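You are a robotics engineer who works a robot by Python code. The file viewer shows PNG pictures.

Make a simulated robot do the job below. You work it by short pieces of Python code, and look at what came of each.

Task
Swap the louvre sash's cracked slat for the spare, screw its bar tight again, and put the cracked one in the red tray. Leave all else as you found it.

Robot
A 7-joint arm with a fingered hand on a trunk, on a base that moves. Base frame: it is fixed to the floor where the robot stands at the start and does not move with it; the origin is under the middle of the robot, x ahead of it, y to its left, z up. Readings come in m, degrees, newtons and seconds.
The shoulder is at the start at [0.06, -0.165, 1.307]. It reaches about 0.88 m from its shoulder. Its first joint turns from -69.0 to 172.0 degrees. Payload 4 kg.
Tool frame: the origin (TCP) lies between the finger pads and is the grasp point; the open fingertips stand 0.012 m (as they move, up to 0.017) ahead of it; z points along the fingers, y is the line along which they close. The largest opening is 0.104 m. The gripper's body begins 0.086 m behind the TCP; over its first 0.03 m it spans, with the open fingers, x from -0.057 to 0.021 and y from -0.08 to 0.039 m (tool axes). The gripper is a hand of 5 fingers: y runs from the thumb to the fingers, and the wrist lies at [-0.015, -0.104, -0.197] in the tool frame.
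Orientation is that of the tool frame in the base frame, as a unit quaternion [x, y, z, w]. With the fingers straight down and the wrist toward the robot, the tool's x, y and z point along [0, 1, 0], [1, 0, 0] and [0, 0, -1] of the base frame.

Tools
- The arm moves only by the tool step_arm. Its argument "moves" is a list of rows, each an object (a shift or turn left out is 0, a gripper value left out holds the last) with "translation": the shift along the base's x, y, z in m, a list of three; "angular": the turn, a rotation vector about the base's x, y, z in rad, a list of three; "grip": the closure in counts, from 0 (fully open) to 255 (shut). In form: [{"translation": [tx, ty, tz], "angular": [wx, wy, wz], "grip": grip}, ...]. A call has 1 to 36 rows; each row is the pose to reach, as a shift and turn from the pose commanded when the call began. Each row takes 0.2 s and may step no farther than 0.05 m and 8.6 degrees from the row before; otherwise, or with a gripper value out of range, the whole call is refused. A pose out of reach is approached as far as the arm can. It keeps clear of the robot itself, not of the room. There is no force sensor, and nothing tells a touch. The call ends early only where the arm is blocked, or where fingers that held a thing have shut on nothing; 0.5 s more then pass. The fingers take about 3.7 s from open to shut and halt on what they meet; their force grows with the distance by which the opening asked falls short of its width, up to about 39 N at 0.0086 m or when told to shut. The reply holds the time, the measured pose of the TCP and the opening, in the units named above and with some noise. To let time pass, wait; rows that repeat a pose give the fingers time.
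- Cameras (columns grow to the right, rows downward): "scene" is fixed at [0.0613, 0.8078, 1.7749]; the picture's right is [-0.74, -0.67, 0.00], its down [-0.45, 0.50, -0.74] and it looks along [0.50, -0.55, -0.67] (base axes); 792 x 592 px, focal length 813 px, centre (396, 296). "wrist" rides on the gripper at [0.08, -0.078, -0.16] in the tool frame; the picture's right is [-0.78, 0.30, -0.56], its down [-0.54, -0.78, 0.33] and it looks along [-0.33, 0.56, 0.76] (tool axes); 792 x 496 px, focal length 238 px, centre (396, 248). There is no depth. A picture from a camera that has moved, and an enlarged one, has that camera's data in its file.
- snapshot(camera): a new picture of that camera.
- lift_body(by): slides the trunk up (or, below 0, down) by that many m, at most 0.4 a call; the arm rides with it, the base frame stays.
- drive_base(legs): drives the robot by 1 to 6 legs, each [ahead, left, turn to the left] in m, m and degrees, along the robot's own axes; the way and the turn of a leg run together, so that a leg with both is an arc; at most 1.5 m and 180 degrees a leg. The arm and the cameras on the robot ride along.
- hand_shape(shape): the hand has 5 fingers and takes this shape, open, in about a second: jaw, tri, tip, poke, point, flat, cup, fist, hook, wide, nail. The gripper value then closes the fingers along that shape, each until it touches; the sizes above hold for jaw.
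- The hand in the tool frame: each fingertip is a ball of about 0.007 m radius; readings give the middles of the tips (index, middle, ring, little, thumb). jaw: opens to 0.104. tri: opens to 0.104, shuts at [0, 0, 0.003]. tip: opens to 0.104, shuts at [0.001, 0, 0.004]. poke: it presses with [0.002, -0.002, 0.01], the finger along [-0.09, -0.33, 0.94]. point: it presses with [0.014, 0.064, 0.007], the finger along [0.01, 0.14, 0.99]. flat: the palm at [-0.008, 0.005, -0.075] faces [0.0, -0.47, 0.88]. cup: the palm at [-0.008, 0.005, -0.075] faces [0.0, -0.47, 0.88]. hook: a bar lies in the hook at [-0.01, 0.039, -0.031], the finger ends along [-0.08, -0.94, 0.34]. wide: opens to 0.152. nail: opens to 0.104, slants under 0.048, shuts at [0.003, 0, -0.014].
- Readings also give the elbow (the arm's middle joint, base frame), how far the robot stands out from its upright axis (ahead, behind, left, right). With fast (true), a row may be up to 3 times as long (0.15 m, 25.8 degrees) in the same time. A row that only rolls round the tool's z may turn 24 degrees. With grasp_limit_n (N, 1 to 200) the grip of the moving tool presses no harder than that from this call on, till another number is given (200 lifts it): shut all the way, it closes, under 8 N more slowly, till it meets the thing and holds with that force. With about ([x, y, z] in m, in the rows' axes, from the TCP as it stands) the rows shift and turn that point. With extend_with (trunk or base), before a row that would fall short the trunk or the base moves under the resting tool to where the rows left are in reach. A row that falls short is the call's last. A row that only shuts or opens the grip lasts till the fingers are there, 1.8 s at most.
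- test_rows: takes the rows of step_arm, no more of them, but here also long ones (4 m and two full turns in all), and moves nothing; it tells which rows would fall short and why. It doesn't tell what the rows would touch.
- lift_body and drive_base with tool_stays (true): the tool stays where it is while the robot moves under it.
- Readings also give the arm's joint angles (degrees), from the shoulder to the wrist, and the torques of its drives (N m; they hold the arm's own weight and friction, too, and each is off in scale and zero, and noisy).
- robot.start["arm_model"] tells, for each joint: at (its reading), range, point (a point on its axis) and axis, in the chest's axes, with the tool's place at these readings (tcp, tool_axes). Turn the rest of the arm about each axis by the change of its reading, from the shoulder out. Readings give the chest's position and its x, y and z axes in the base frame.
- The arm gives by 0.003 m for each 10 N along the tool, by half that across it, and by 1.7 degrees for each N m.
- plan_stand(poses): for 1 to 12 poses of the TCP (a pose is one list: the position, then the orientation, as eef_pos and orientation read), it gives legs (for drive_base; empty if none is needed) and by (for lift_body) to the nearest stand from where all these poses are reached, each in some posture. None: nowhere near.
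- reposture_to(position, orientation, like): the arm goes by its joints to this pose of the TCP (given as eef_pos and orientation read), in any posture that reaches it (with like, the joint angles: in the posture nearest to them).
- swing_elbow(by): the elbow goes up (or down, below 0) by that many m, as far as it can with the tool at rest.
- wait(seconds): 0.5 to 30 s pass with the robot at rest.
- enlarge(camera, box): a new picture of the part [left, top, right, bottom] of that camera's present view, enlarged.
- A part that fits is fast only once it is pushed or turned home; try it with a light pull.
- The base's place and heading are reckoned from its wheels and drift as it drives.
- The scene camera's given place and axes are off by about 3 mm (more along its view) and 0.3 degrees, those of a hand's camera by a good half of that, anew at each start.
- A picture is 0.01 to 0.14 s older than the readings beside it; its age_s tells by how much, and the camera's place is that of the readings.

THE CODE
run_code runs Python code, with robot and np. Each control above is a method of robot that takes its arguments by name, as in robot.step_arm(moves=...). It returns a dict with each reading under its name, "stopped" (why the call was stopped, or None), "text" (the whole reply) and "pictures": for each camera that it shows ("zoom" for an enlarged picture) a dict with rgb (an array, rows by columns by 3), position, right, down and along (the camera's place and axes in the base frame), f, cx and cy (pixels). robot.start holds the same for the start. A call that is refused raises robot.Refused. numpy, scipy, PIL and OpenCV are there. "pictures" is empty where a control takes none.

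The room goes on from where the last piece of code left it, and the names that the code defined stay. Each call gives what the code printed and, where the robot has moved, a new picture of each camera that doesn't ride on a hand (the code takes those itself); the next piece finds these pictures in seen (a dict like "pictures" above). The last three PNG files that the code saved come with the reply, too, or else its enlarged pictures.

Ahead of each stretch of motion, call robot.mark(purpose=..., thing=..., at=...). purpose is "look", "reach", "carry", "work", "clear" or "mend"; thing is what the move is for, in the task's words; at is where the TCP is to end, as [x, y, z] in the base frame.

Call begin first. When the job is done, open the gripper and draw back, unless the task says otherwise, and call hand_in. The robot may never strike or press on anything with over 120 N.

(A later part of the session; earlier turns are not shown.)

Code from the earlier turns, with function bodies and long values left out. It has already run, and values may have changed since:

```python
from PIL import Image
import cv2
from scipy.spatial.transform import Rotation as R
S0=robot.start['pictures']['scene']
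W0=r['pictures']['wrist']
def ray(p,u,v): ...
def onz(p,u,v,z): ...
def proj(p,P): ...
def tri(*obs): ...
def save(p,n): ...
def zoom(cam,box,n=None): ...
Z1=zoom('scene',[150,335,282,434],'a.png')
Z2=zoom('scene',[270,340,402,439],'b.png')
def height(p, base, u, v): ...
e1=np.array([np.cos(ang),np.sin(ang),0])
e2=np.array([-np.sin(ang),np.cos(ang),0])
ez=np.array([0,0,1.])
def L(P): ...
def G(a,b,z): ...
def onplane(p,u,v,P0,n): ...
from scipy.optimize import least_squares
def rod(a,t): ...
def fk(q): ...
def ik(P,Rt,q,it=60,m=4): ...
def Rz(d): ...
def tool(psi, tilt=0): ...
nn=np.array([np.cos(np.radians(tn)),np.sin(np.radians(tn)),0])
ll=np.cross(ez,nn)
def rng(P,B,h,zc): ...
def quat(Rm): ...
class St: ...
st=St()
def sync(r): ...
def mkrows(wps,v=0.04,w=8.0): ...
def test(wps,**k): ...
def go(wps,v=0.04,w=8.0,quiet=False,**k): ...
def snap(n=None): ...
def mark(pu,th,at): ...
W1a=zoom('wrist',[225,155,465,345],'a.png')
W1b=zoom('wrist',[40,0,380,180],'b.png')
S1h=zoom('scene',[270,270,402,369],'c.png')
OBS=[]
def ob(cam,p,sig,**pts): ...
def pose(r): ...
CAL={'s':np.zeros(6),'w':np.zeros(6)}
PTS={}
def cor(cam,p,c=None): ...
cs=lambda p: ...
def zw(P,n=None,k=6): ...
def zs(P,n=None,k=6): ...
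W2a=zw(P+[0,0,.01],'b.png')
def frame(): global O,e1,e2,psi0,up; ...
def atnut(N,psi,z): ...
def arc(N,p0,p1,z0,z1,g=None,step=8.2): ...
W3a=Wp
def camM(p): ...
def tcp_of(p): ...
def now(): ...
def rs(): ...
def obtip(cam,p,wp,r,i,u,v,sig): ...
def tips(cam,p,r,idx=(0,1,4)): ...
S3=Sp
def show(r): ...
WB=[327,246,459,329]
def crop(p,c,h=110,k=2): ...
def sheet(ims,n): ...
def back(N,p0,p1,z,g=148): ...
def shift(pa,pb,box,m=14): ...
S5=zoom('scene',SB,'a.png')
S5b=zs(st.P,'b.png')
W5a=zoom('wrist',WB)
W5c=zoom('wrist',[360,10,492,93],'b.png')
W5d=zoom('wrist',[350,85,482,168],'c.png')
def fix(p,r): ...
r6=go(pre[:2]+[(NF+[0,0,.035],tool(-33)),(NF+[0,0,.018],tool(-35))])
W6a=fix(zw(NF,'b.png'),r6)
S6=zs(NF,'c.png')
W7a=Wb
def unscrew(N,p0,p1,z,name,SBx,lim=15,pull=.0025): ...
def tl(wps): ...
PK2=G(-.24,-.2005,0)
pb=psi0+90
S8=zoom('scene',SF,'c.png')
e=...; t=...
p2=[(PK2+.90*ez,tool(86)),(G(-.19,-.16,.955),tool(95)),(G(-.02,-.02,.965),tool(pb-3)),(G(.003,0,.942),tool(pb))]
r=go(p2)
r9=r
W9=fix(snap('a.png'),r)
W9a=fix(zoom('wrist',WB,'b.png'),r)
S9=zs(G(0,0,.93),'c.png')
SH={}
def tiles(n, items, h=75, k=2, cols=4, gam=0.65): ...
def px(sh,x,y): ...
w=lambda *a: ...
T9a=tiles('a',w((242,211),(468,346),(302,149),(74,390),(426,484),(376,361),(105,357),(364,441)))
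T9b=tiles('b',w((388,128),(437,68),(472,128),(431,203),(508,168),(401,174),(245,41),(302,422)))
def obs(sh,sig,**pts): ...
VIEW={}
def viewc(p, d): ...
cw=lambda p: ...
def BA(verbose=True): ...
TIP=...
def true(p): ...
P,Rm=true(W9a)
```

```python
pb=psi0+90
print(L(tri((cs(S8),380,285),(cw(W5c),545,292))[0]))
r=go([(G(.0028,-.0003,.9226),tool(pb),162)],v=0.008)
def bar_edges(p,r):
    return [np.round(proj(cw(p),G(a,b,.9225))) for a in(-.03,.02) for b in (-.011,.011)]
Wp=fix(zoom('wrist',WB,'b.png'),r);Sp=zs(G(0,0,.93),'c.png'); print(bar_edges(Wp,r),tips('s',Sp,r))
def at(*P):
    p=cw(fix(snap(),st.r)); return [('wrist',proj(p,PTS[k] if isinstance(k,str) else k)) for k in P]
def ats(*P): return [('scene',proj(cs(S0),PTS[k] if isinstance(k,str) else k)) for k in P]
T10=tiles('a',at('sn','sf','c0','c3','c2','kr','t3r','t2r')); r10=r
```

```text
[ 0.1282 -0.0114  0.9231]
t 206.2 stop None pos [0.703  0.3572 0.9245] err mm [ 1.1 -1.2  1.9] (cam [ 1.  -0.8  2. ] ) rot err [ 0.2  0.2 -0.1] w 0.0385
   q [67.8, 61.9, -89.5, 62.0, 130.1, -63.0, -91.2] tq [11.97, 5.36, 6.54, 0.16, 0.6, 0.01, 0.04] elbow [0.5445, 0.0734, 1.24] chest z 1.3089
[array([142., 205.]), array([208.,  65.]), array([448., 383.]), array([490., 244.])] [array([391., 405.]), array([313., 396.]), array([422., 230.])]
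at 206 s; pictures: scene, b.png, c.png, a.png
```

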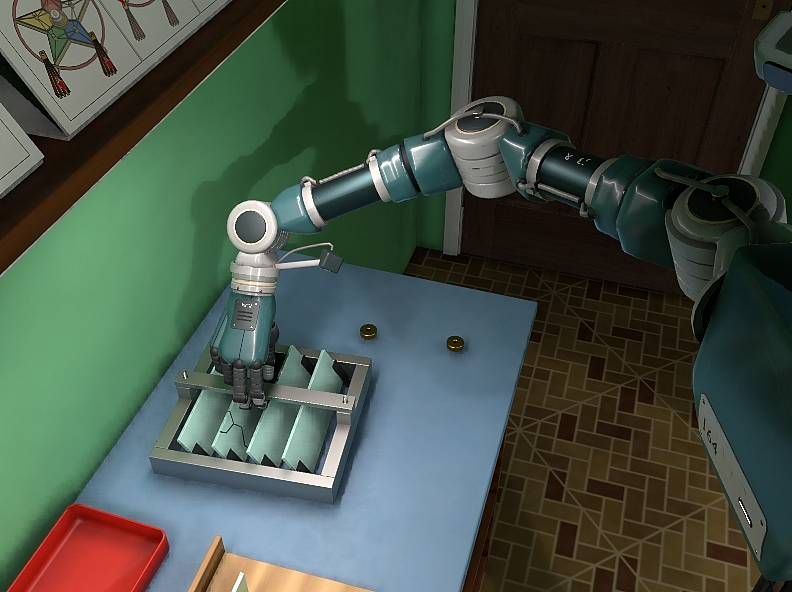

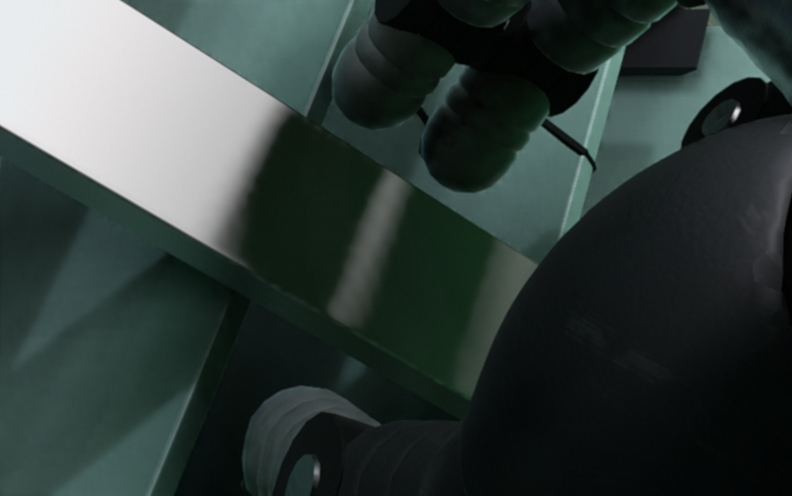

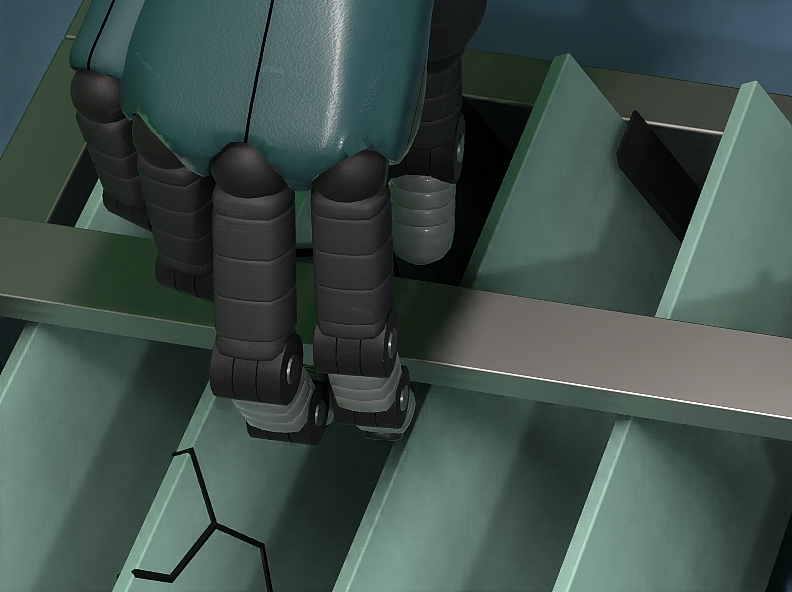

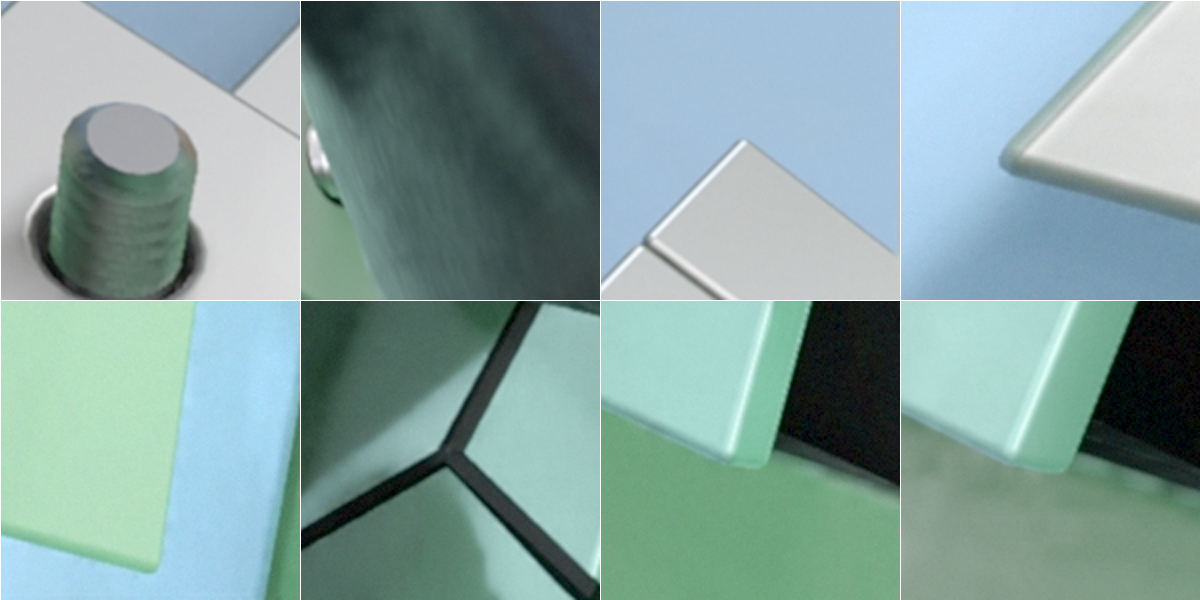

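```python
def pnp(sh,**pts):
    o=[(k,)+px(sh,*xy) for k,xy in pts.items()]
    def res(d): return np.r_[np.ravel([(proj(cor('w',viewc(p,d)),PTS[k])-[u,v])/1.5 for k,c,p,u,v in o]),d[:3]/.002,d[3:]/np.radians(.25)]
    s=least_squares(res,np.zeros(6),x_scale=1e-3); p=o[0][2]; VIEW[p['fixed']]=s.x
    P,Rm=true(p); print('true',L(P),'cmd',L(st.P),'rot vs cmd',np.round(np.degrees(R.from_matrix(Rm@st.R.T).as_rotvec()),2),'res',np.round(s.fun[:-6]*1.5,1))
    return P,Rm
P,Rm=pnp(T10,sn=(133,138),c0=(743,139),c3=(1003,164),c2=(158,571),kr=(451,456),t3r=(745,464),t2r=(1037,464))
d=G(.003,-.0002,.9224)-P; print(d)
r=go([(st.P+d,None,175),(None,None,255)],grasp_limit_n=20); print(r['fingertips']); r11=r
W11a=fix(zoom('wrist',WB,'b.png'),r);S11=zs(G(0,0,.93),'c.png');W11=fix(snap(),r)
T11=tiles('a',at(G(-.116,0,.929),'c0','c3','c2','kr','t2r')+ats(G(-.116,0,.929),G(.116,0,.929)))
```

```text
true [ 0.004  -0.0012  0.9234] cmd [ 0.0028 -0.0003  0.9226] rot vs cmd [ 0.06  0.24 -0.09] res [-0.9  0.5  0.3  0.2 -0.2 -0.6 -1.1  0.3 -0.5 -0.4  1.2  0.1  1.1  0.2]
[-0.0013  0.0003 -0.001 ]
t 207.4 stop None pos [0.7001 0.357  0.9235] err mm [-0.5 -1.7  1.9] (cam [-1.2 -2.4  3.2] ) rot err [ 0.3  0.3 -0.1] w 0.024
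   q [67.6, 62.0, -89.4, 62.5, 130.1, -62.8, -91.1] tq [11.12, 4.41, 5.53, -0.52, 0.23, 0.01, 0.01] elbow [0.5435, 0.072, 1.2397] chest z 1.3096
[[0.0086, 0.0185, 0.0029], [-0.009, 0.0178, 0.0035], [-0.0233, -0.0069, -0.0629], [-0.0354, -0.0075, -0.0673], [-0.0003, -0.0157, 0.0019]]
at 207 s; pictures: scene, b.png, c.png, a.png
```

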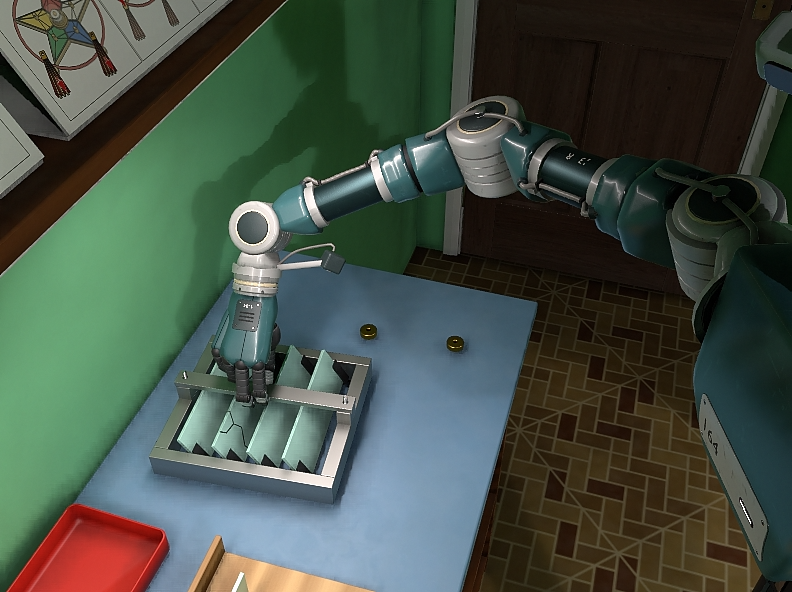

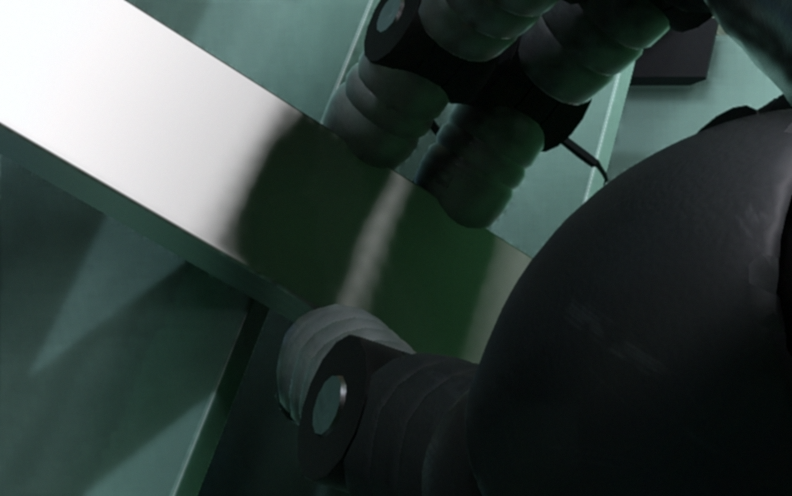

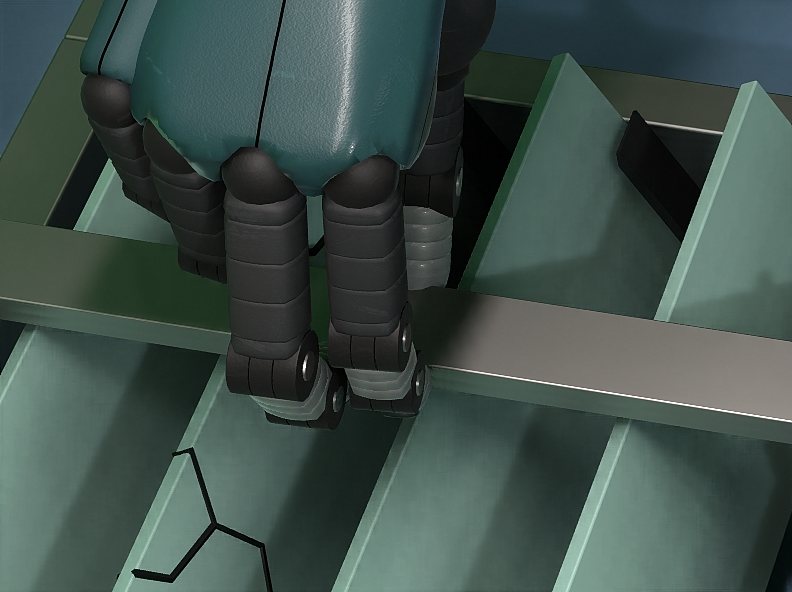

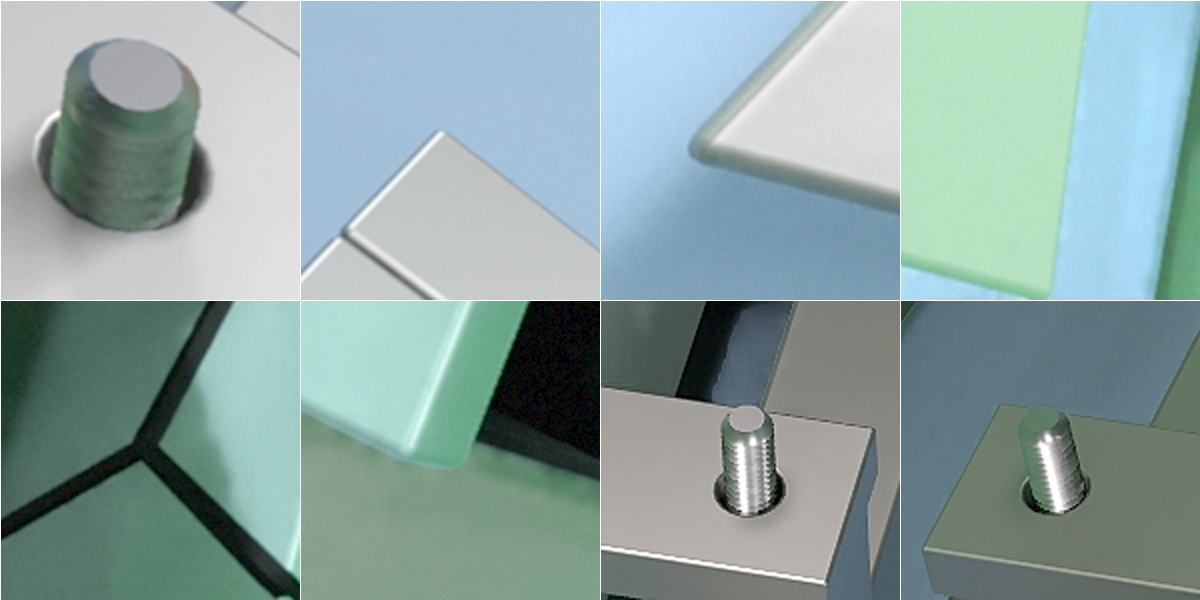

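```python
Pg,Rg=pnp(T11,sn=(136,75),c0=(442,130),c3=(693,152),c2=(1050,297),kr=(146,449),t2r=(434,462))
Pg_cmd=st.P.copy()
mark('carry','bar',G(-.17,-.2,.874))
r=go([(st.P+[0,0,.024],None,None,.004),(st.P+[0,0,.034],None,None,.01)]); print(r['fingertips']); r12=r
W12=fix(snap('b.png'),r); W12a=fix(zoom('wrist',WB,'c.png'),r)
T12=tiles('a',at(G(-.116,0,.9565),'sn','c3','sf')+ats(G(-.116,0,.948),G(.116,0,.948),G(-.101,-.202,.866),G(-.24,-.202,.866)))
```

```text
true [ 0.0013 -0.0003  0.9228] cmd [0.0018 0.0007 0.9216] rot vs cmd [ 0.12  0.26 -0.1 ] res [-0.2  0.6  0.1 -0.5 -0.1  0.9 -0.6  1.5  0.1  0.1  0.6 -2.5]
t 209.2 stop None pos [0.6998 0.3557 0.9576] err mm [-0.8 -3.   2. ] (cam [-1.8 -3.5  2. ] ) rot err [ 0.1  0.  -0.1] w 0.0219
   q [70.6, 64.7, -88.4, 66.7, 127.7, -64.8, -86.9] tq [13.25, 4.52, 7.65, 0.1, 0.84, 0.01, 0.04] elbow [0.5431, 0.0623, 1.2572] chest z 1.3103
[[0.0083, 0.0173, 0.0037], [-0.009, 0.0178, 0.0035], [-0.0256, -0.0052, -0.0651], [-0.0374, -0.0057, -0.0708], [0.001, -0.0155, 0.0018]]
at 209 s; pictures: scene, b.png, c.png, a.png
```

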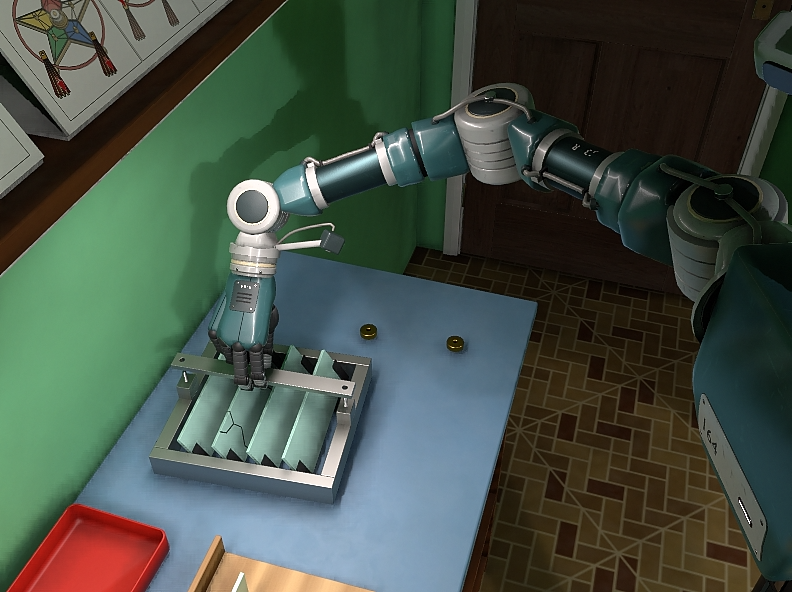

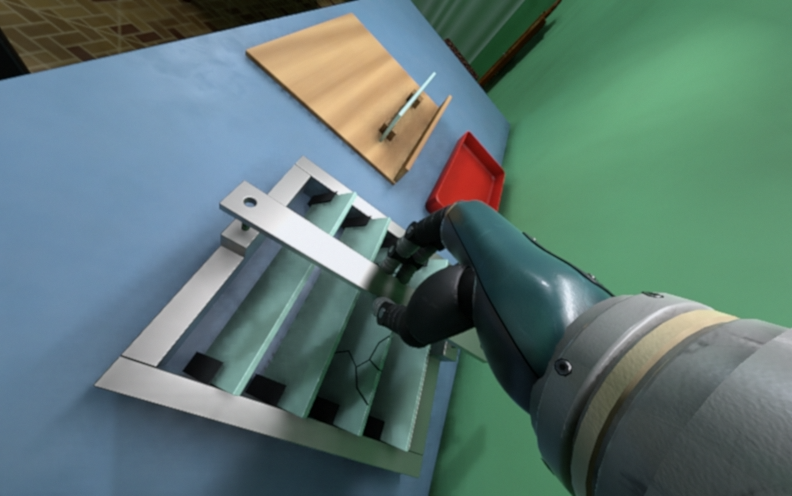

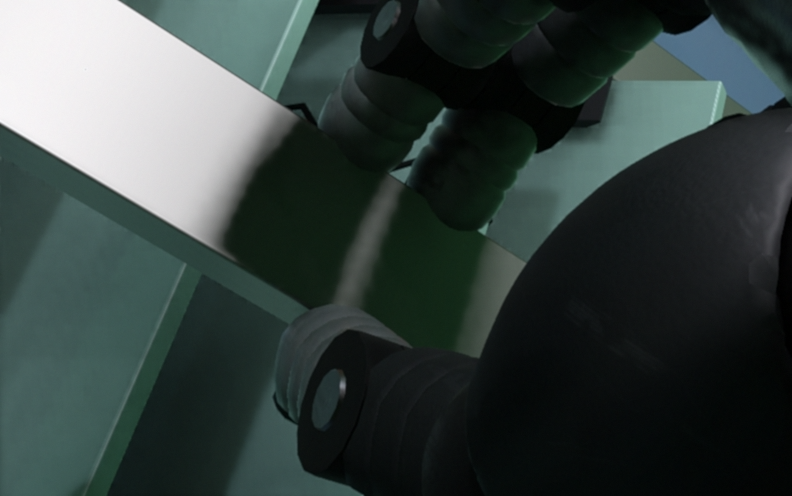

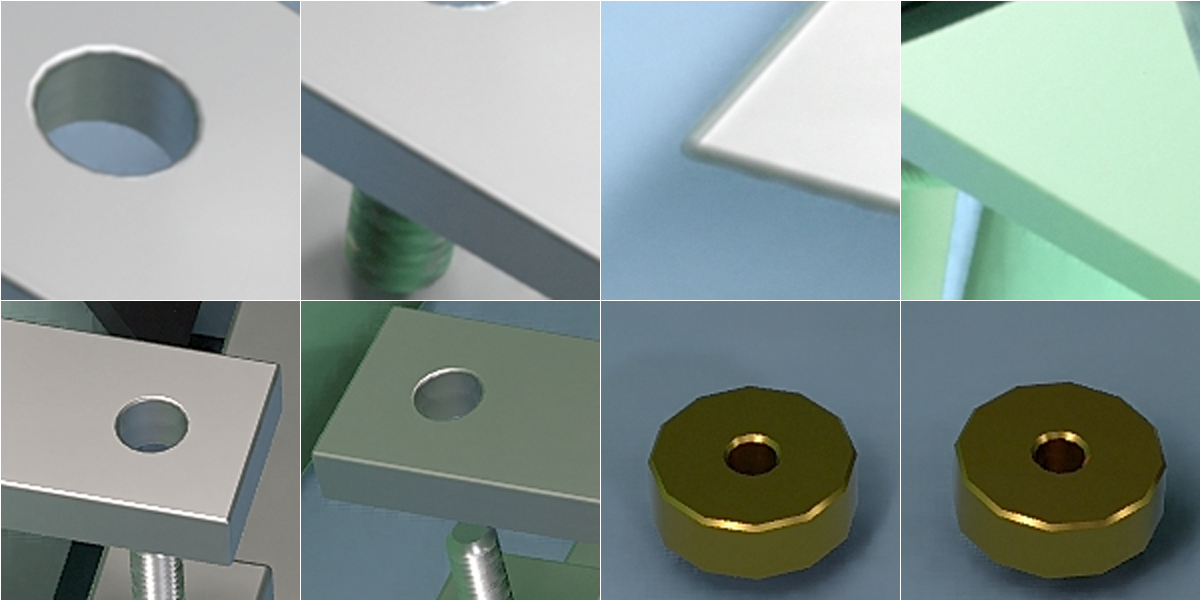

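```python
def rp(sh,x,y):
    c,p,u,v=px(sh,x,y); return (cs(p) if c=='s' else cw(p)),u,v
def atdist(o_,P,d):
    o,dd=ray(*o_); t=(P-o)@dd; h2=d*d-np.sum((o+t*dd-P)**2); h=np.sqrt(max(h2,0)); return o+(t+h)*dd,o+(t-h)*dd
hn,e=tri(rp(T12,115,110),rp(T12,151,424)); print(L(hn),e,[L(x) for x in atdist(rp(T12,448,394),hn,.232)],L(onz(*rp(T12,448,394),hn[2])))
K1=onz(*rp(T12,752,454),.866);K2=onz(*rp(T12,1060,452),.866);print(L(K1),L(K2))
KM=(K1+K2)/2; KM[2]=0
p=[(G(-.06,-.10,.962),None),(KM+.01*e2+.01*e1+.945*ez,None),(KM+.001*e1+.882*ez,None,None,.02)]
test(p)
r=go(p,v=.03);r13=r
W13=fix(snap('b.png'),r);S13=zs(KM+.87*ez,'a.png',3.5)
```

```text
[-0.1179  0.002   0.9553] [array([11.7,  3.8]), array([ 5.1, -0.7])] [array([0.1141, 0.0006, 0.9585]), array([0.0492, 0.105 , 1.079 ])] [ 0.1158 -0.0022  0.9553]
[-0.1014 -0.2014  0.866 ] [-0.2411 -0.2021  0.866 ]
11 every row is in reach
fingertips at the last pose, as now bent (base frame): [[0.638, 0.107, 0.878], [0.653, 0.115, 0.879], [0.678, 0.104, 0.947], [0.689, 0.11, 0.952], [0.661, 0.082, 0.88]]
t 212.2 stop None pos [0.654  0.0957 0.882 ] err mm [-0.3 -1.4  0. ] (cam [-0.1 -3.8  1.1] ) rot err [ 0.2  0.2 -0.1] w 0.0218
   q [49.8, 88.6, -92.9, 71.1, 148.0, -62.4, -121.9] tq [4.85, 12.55, 5.94, -1.09, 0.66, -0.35, 0.06] elbow [0.4789, -0.0648, 1.2853] chest z 1.3053
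at 212 s; pictures: scene, b.png, a.png
```

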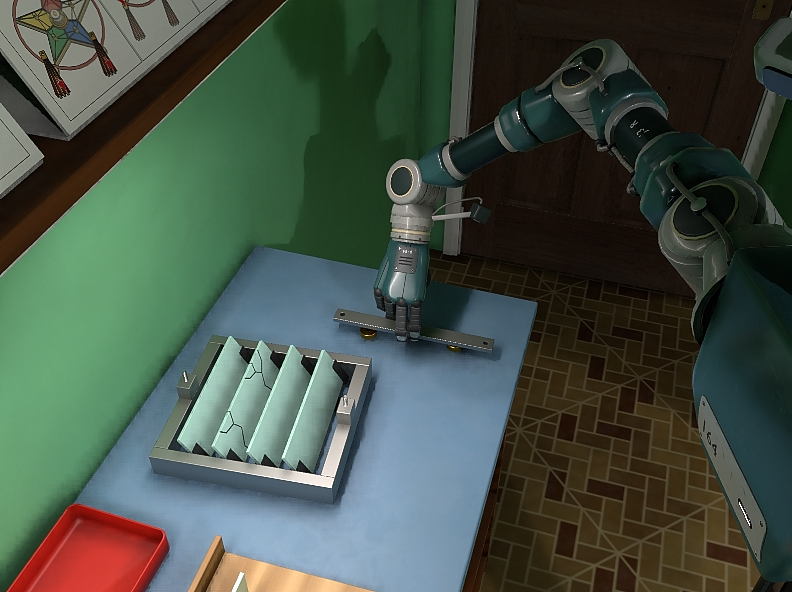

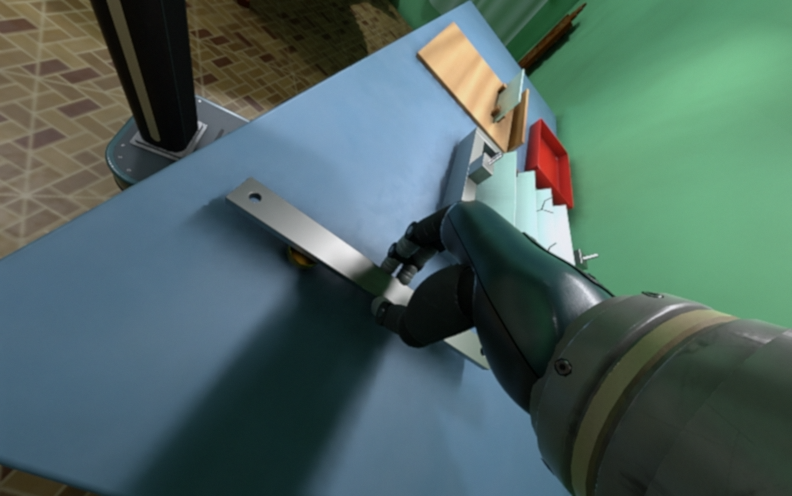

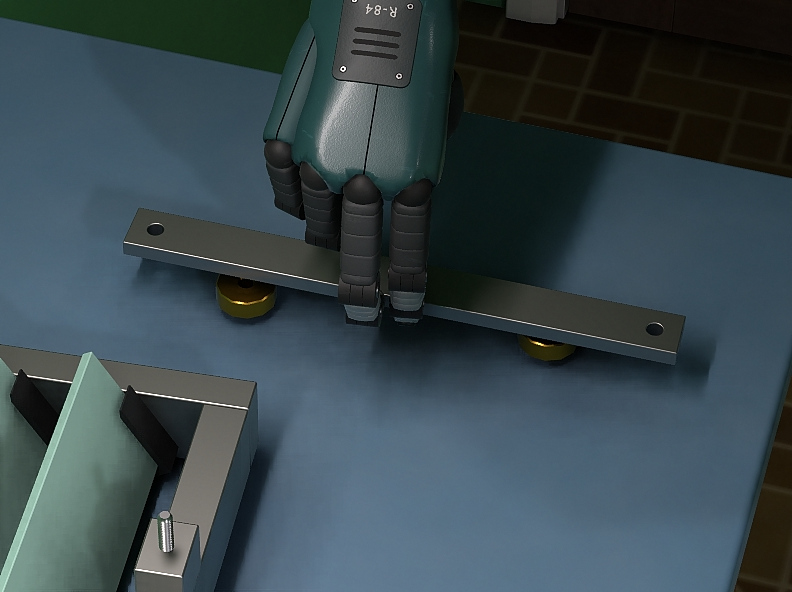

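```python
T13=tiles('a',w((255,197),(484,352),(301,258),(487,366))+[('scene',(486,342)),('scene',(342,314))],cols=3); print(r['fingertips'])
```

```text
[[0.0083, 0.0173, 0.0037], [-0.0084, 0.0167, 0.003], [-0.0252, -0.0038, -0.0651], [-0.0374, -0.0057, -0.0708], [0.0026, -0.016, 0.0022]]
at 212 s; pictures: a.png
```

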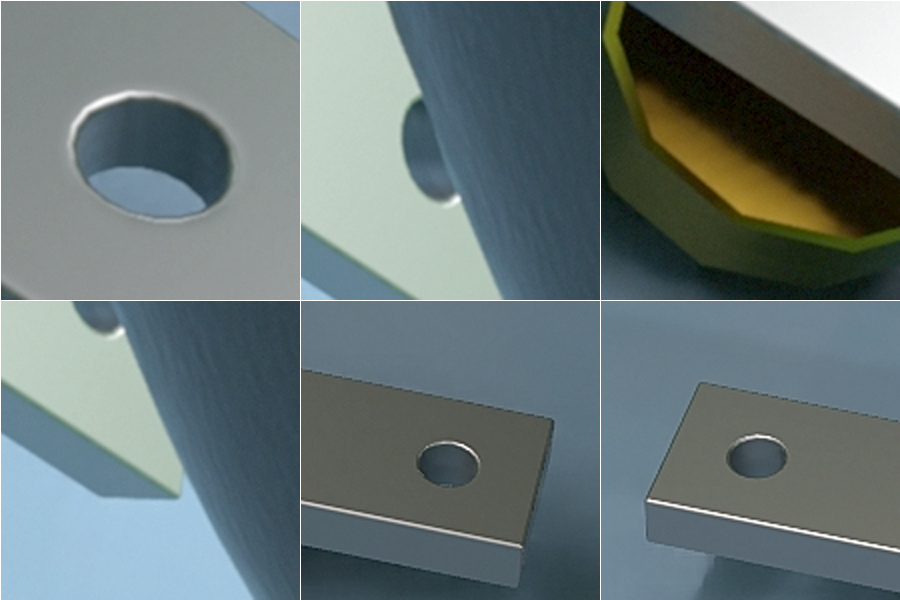

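```python
hn,e=tri(rp(T13,153,156),rp(T13,448,464)); print(L(hn),e)
hf,e=tri(rp(T13,435,150),rp(T13,757,456)); print(L(hf),e,np.linalg.norm(hf-hn))
d=L(hf)-L(hn); print(np.degrees(d[1]/d[0]),np.degrees(d[2]/d[0]),L((hn+hf)/2),L(st.P))
```

```text
[-0.2892 -0.1951  0.8792] [array([4.5, 2.3]), array([ 1.8, -0.1])]
[-0.0573 -0.2101  0.8831] [array([-0.5, -0.4]), array([-0.2, -0.2])] 0.23247380563444967
-3.698442298561224 0.9567366432634634 [-0.1732 -0.2026  0.8811] [-0.1702 -0.2018  0.882 ]
at 212 s; pictures: none, as the robot has not moved
```

```python
r=go([(st.P+.0008*e2+.001*e1-.003*ez,tool(pb+3.7)),(st.P+.0008*e2+.001*e1-.0078*ez,None,None,.0025)])
Sa=zs(KM+.87*ez,'a.png',3.5)
hn=onz(cs(Sa),654,329,.874)
T14=tiles('b',w((255,197),(484,352))+ats(G(-.288,-.202,.874),G(-.056,-.202,.874)))
```

```text
t 213.1 stop None pos [0.6549 0.0967 0.8747] err mm [ 0.1 -1.6  0.5] (cam [-0.4 -2.   1.6] ) rot err [-0.3  0.  -0.2] w 0.0218
   q [49.7, 86.6, -92.6, 69.1, 146.5, -64.2, -123.9] tq [5.08, 12.39, 5.74, -1.12, 0.62, -0.35, 0.05] elbow [0.4882, -0.0556, 1.2803] chest z 1.3053
at 213 s; pictures: scene, a.png, b.png
```

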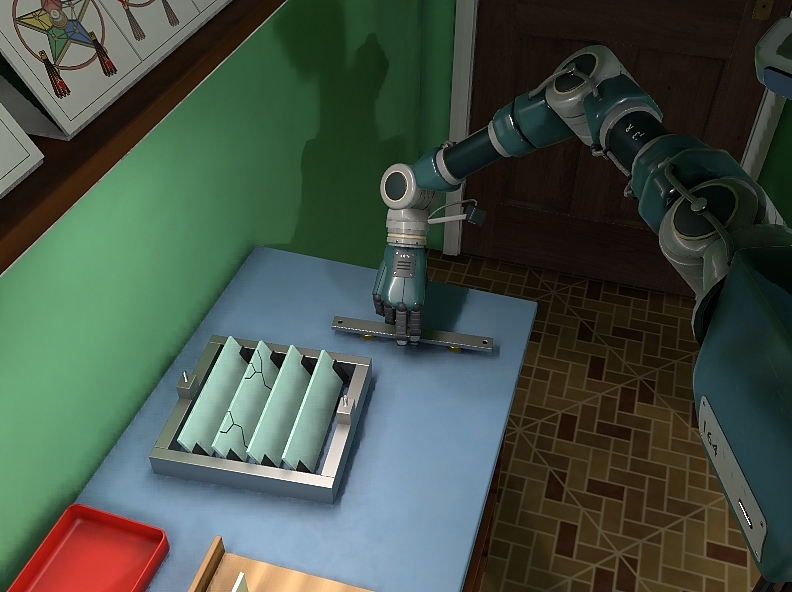

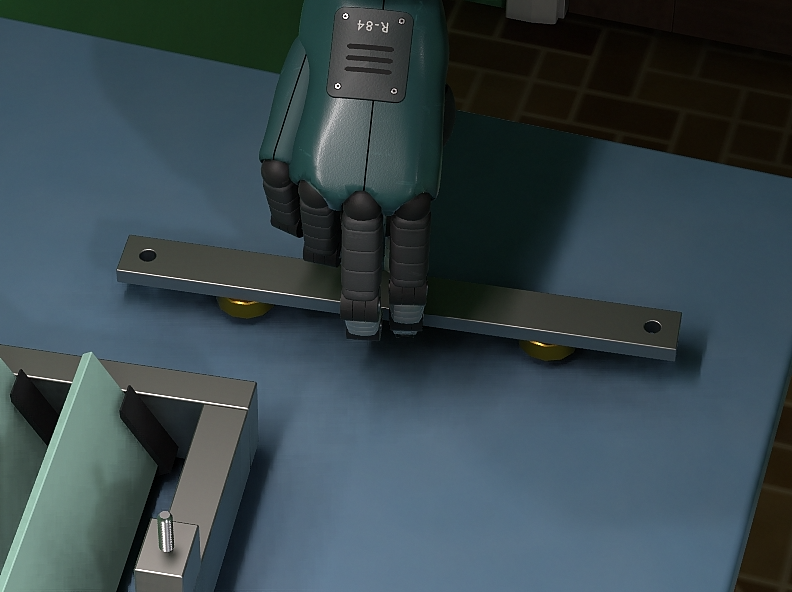

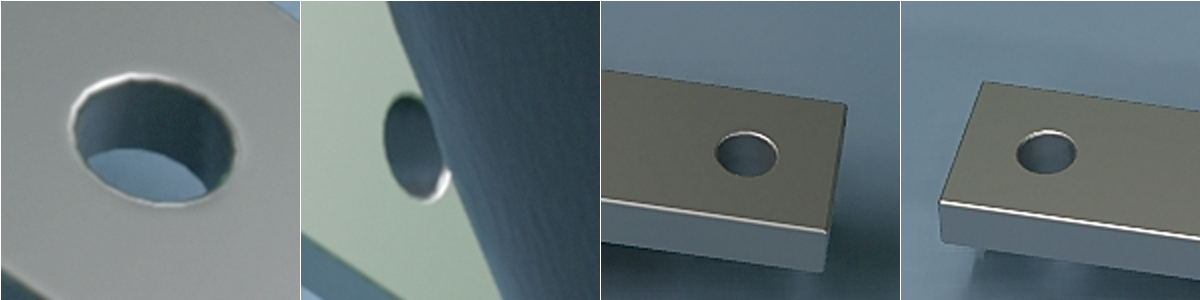

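```python
print(L(onz(*rp(T14,747,154),.874)),L(onz(*rp(T14,1046,152),.874)))
mark('clear','bar',st.P)
r=go([(None,None,158)]); r15=r; Pbar_cmd=st.P.copy()
T15=tiles('b',w((255,197),(484,352))+ats(G(-.288,-.202,.874),G(-.056,-.202,.874)))
def intool(p,wp,u,v,x):
    P,Rm=true(wp); return Rm.T@(onplane(cs(p),u,v,P+Rm[:,0]*x,Rm[:,0])-P)
print('nut grip',[intool(S3,W3a,*q,.015) for q in [(292,338),(253,274)]],intool(S3,W3a,333,346,.0085),intool(S3,W3a,527,263,.007))
print('nut grip2',[intool(S5b,W5a,*q,.015) for q in [(331,321),(302,265)]],intool(S5b,W5a,351,334,.0085))
print('open',[intool(S1h,W1a,*q,.015) for q in [(154,412),(185,332)]],intool(S1h,W1a,139,443,.008))
# spare and tray
sp2=onz(*rp(T9b,471,127),PTS['sp'][2]); d=sp2-PTS['sp']; print('spare',L(PTS['sp']),L(sp2),np.linalg.norm(d),np.degrees(np.arctan2(d[1],d[0]))-90)
Zt=zoom('scene',[0,460,176,592],'a.png')
Image.fromarray(cv2.resize(W9['rgb'][110:220,410:530],None,fx=6,fy=6,interpolation=cv2.INTER_CUBIC)).save('c.png')
```

```text
[-0.2875 -0.2015  0.874 ] [-0.0554 -0.2016  0.874 ]
t 214.8 stop None pos [0.6551 0.0966 0.8747] err mm [ 0.3 -1.7  0.5] (cam [-0.2 -2.1  1.7] ) rot err [-0.3  0.  -0.2] w 0.0384
   q [49.7, 86.6, -92.6, 69.0, 146.5, -64.3, -123.9] tq [4.49, 11.87, 5.45, -1.39, 0.61, -0.34, 0.01] elbow [0.4882, -0.0556, 1.2803] chest z 1.3053
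nut grip [array([ 0.015 ,  0.0262, -0.008 ]), array([ 0.015 ,  0.0335, -0.0305])] [0.0085 0.017  0.0037] [ 0.007  -0.0276 -0.0152]
nut grip2 [array([ 0.015 ,  0.0232, -0.0081]), array([ 0.015 ,  0.0302, -0.0304])] [0.0085 0.0163 0.0048]
open [array([ 0.015 ,  0.0534, -0.0123]), array([ 0.015 ,  0.0452, -0.0349])] [0.008  0.0579 0.0035]
spare [-0.0613  0.2677  0.9195] [-0.046   0.4666  0.9195] 0.19947189764769344 25.944666374321145
at 215 s; pictures: scene, b.png, a.png, c.png
```

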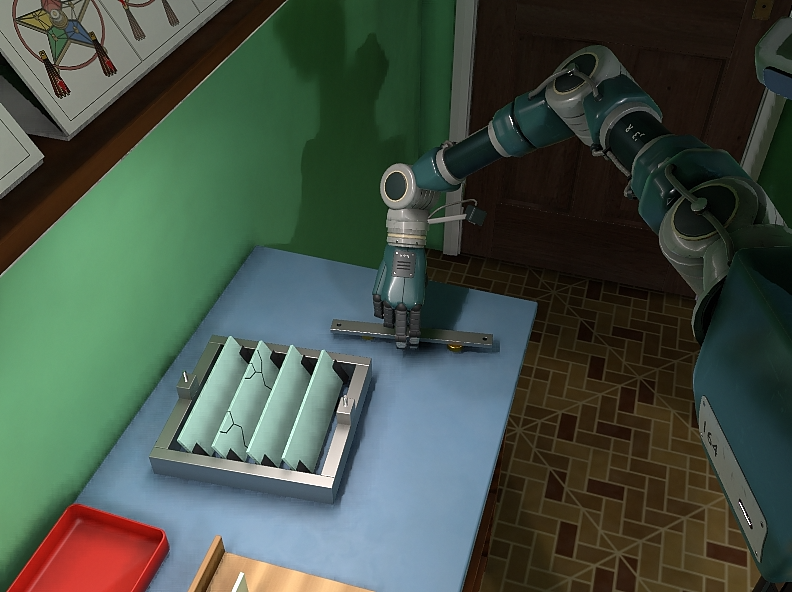

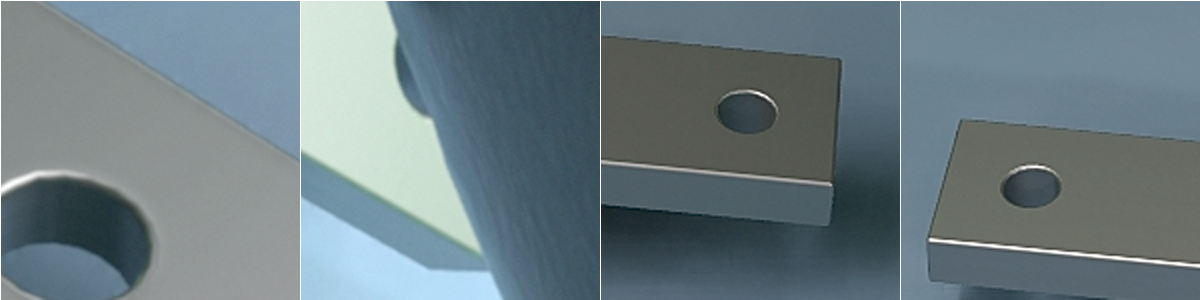

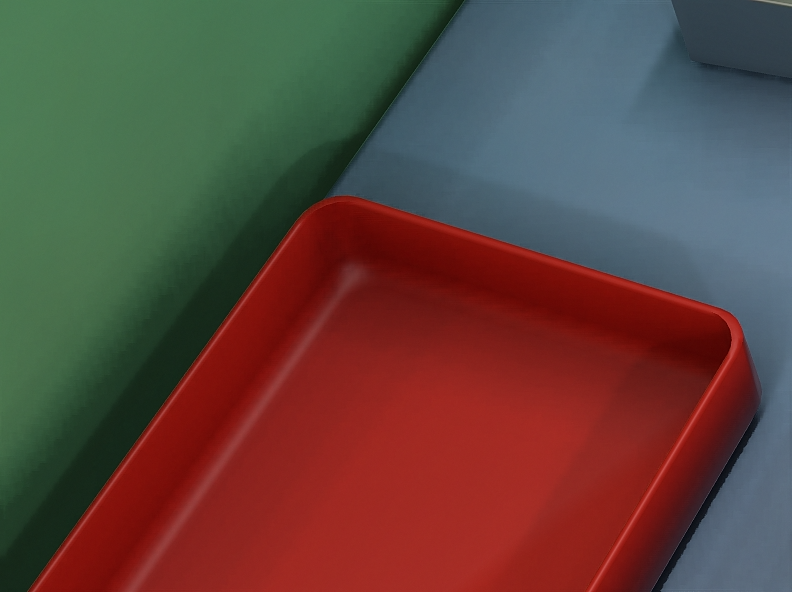

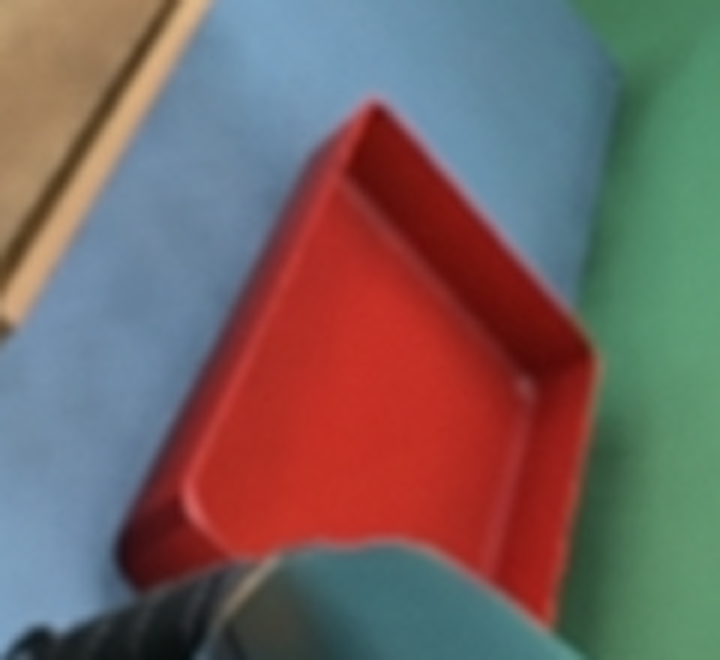

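```python
NL=lambda P:np.array([P@nn,P@ll,P[2]])
t1,e=tri((cs(Zt),737,316),(cw(W1b),596,312));print(NL(t1),e)
t2,e=tri((cs(Zt),322,200),(cw(W1b),731,281));print(NL(t2),e)
zr=(t1[2]+t2[2])/2
print(NL(onz(*rp(T9b,752,133),zr)),NL(onz(*rp(T9b,168,465),zr)),'rack rail',NL(PTS['rk']),'spare',NL(PTS['sp']),NL(sp2))
up=.5*e1+np.sqrt(.75)*ez; mm=np.sqrt(.75)*e1-.5*ez
TOP=G(.0398,0,.9119); PG=TOP-.018*up; RS=tool(psi0,-26)
p=[(st.P+.03*ez,None,None,.015),(G(-.14,-.17,.95),tool(105,-3),190),(G(-.02,-.06,.98),tool(55,-18),218),(PG+.07*up-.001*mm,RS),(PG+.04*up-.001*mm,RS,None,.015)]
test(p+[(PG,None)])
mark('reach','cracked slat',PG)
r=go(p); print(r['fingertips']); r16=r
W16=fix(snap('b.png'),r); S16=zs(TOP+.02*ez,'c.png',4)
T16=tiles('a',at('sn','sf','c0','c1','kl','kl2','i0','c3'))
```

```text
[0.8223 0.2547 0.8874] [array([5.9, 5.3]), array([ 3. , -1.2])]
[0.957  0.2528 0.8829] [array([1.3, 1.5]), array([ 0.6, -0.2])]
[0.8257 0.5133 0.8852] [0.9608 0.5129 0.8852] rack rail [0.7544 0.2443 0.8952] spare [0.6973 0.2927 0.9195] [0.693  0.4921 0.9195]
20 every row is in reach
fingertips at the last pose, as now bent (base frame): [[0.741, 0.389, 0.881], [0.749, 0.374, 0.882], [0.754, 0.359, 0.95], [0.762, 0.349, 0.956], [0.704, 0.358, 0.906]]
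t 218.9 stop None pos [0.7418 0.3813 0.9318] err mm [-0.6 -1.1  0.3] (cam [ 0.5 -2.1  0.9] ) rot err [-0.2  0.1 -0.2] w 0.0132
   q [66.6, 54.5, -77.3, 65.4, 74.9, -68.8, 28.0] tq [14.35, 4.07, 6.71, 0.51, -0.14, 0.33, -0.02] elbow [0.5499, 0.1142, 1.2234] chest z 1.3056
[[0.0089, 0.0142, 0.0037], [-0.0091, 0.015, 0.0034], [-0.0259, -0.0067, -0.0553], [-0.0365, -0.0075, -0.0613], [0.0, -0.0144, 0.0032]]
at 219 s; pictures: scene, b.png, c.png, a.png
```

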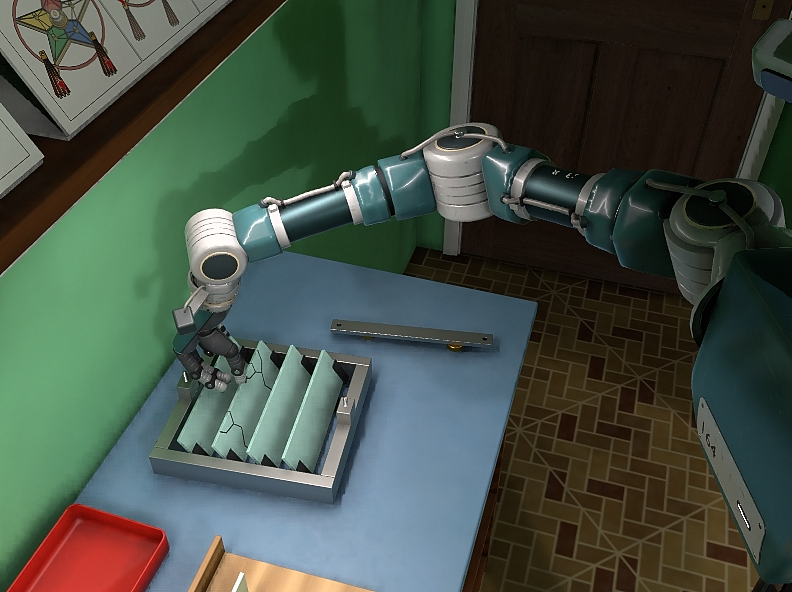

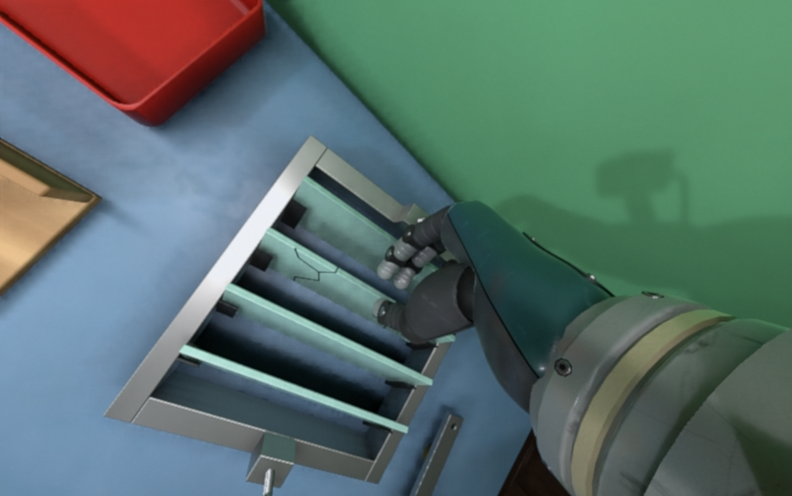

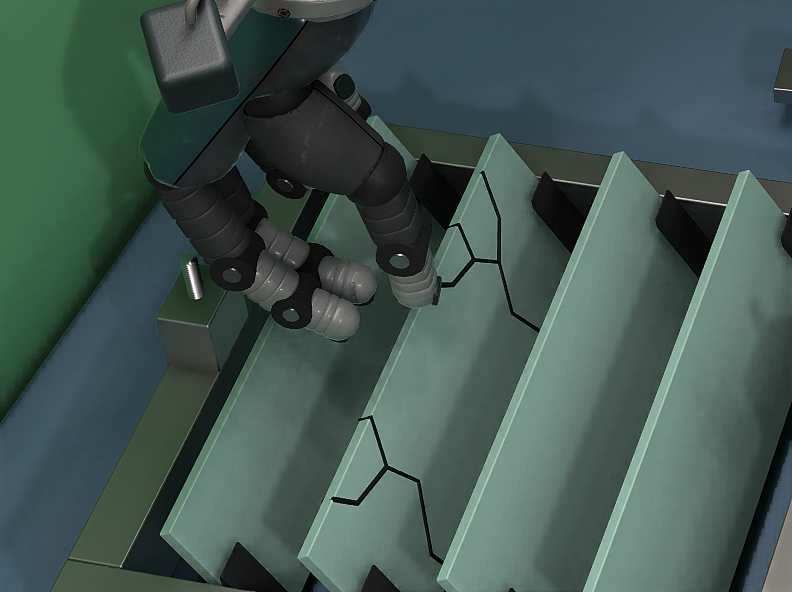

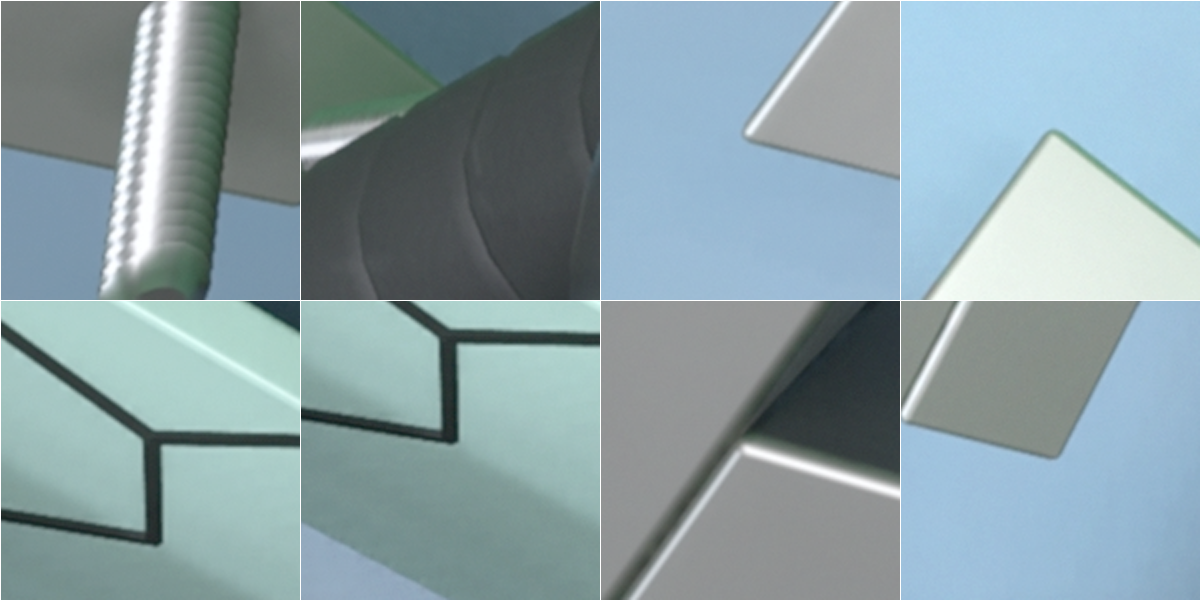

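```python
P,Rm=pnp(T16,c0=(745,135),c1=(1053,130),kl=(151,437),kl2=(450,437),i0=(743,437),c3=(1057,457))
SL=lambda X:np.array([(X-TOP)@mm,(X-TOP)@e2,(X-TOP)@up])
print(SL(P),SL(st.P))
pip=onplane(cs(S16),232,275,P+Rm[:,0]*.015,Rm[:,0]); print('PIP',SL(pip),'DIP',SL(onplane(cs(S16),291,315,P+Rm[:,0]*.015,Rm[:,0])),'MCP back',SL(onplane(cs(S16),140,150,P+Rm[:,0]*.005,Rm[:,0])),'stud',SL(PTS['sf']))
dcor=st.P-P
SE_L=[170,405,302,504];SE_R=[205,305,337,404]
SrefL=zoom('scene',SE_L);SrefR=zoom('scene',SE_R)
```

```text
true [ 0.0481 -0.0021  0.9312] cmd [0.0499 0.     0.9315] rot vs cmd [-0.15  0.14 -0.21] res [-0.5  0.6 -0.6 -0.1  0.3 -0.9  0.5  0.4  1.1 -0.2 -1.1  0.2]
[-0.0024 -0.0021  0.0209] [-0.001  0.     0.022]
PIP [0.0302 0.0128 0.0542] DIP [0.022  0.0128 0.0307] MCP back [0.033  0.0027 0.1078] stud [ 0.0546 -0.0001  0.0577]
at 219 s; pictures: 389_zoom.png, 390_zoom.png
```

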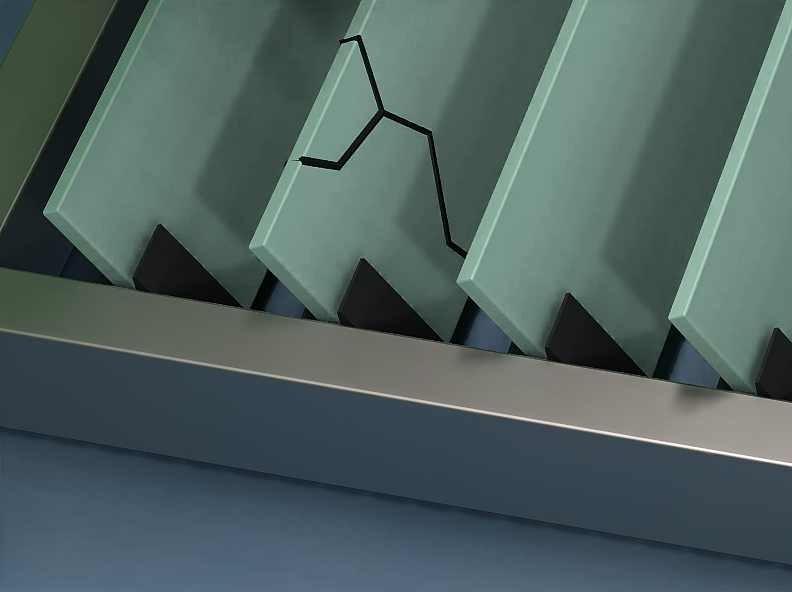

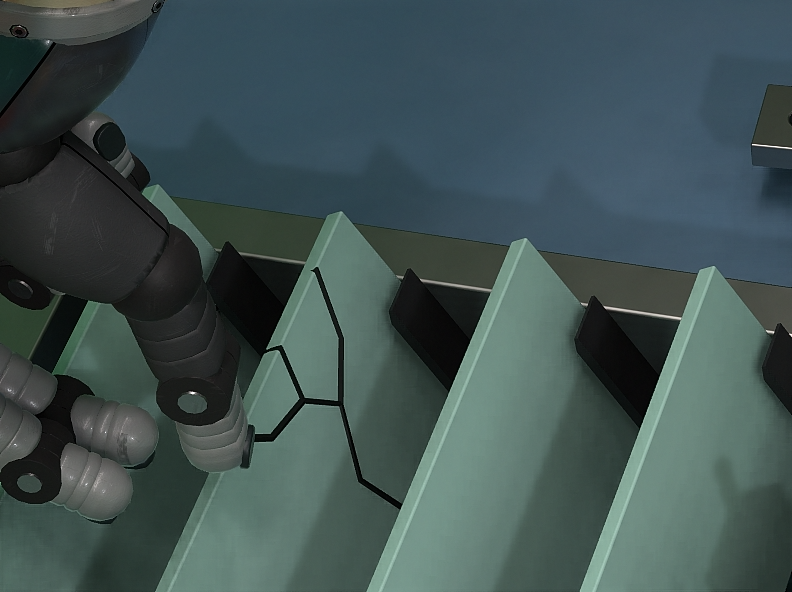

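```python
r=go([(PG+dcor-.003*mm,None,None,.01),(PG+dcor-.0005*mm,None,255),(None,None,255)],grasp_limit_n=14); print(r['fingertips']); r17=r
W17=fix(snap('b.png'),r); S17=zs(TOP+.02*ez,'c.png',4)
T17=tiles('a',at(TOP+.1*e2,TOP-.1*e2,'c0','c1','kl','kl2','i0','c3'))
```

```text
t 220.6 stop None pos [0.728  0.3749 0.9061] err mm [ 2.  -0.4  9.3] (cam [ 2.  -0.2  8.5] ) rot err [ 0.8 -1.6 -0.2] w 0.0012
   q [62.8, 55.9, -77.4, 68.8, 72.5, -64.0, 31.2] tq [5.81, 4.03, 2.17, -0.66, -0.2, 0.08, 0.01] elbow [0.5464, 0.1016, 1.2151] chest z 1.3055
[[0.008, 0.0084, 0.0034], [-0.0085, 0.007, 0.0032], [-0.0247, -0.0073, -0.0557], [-0.0355, -0.0087, -0.0627], [0.0005, -0.0076, 0.0027]]
at 221 s; pictures: scene, b.png, c.png, a.png
```

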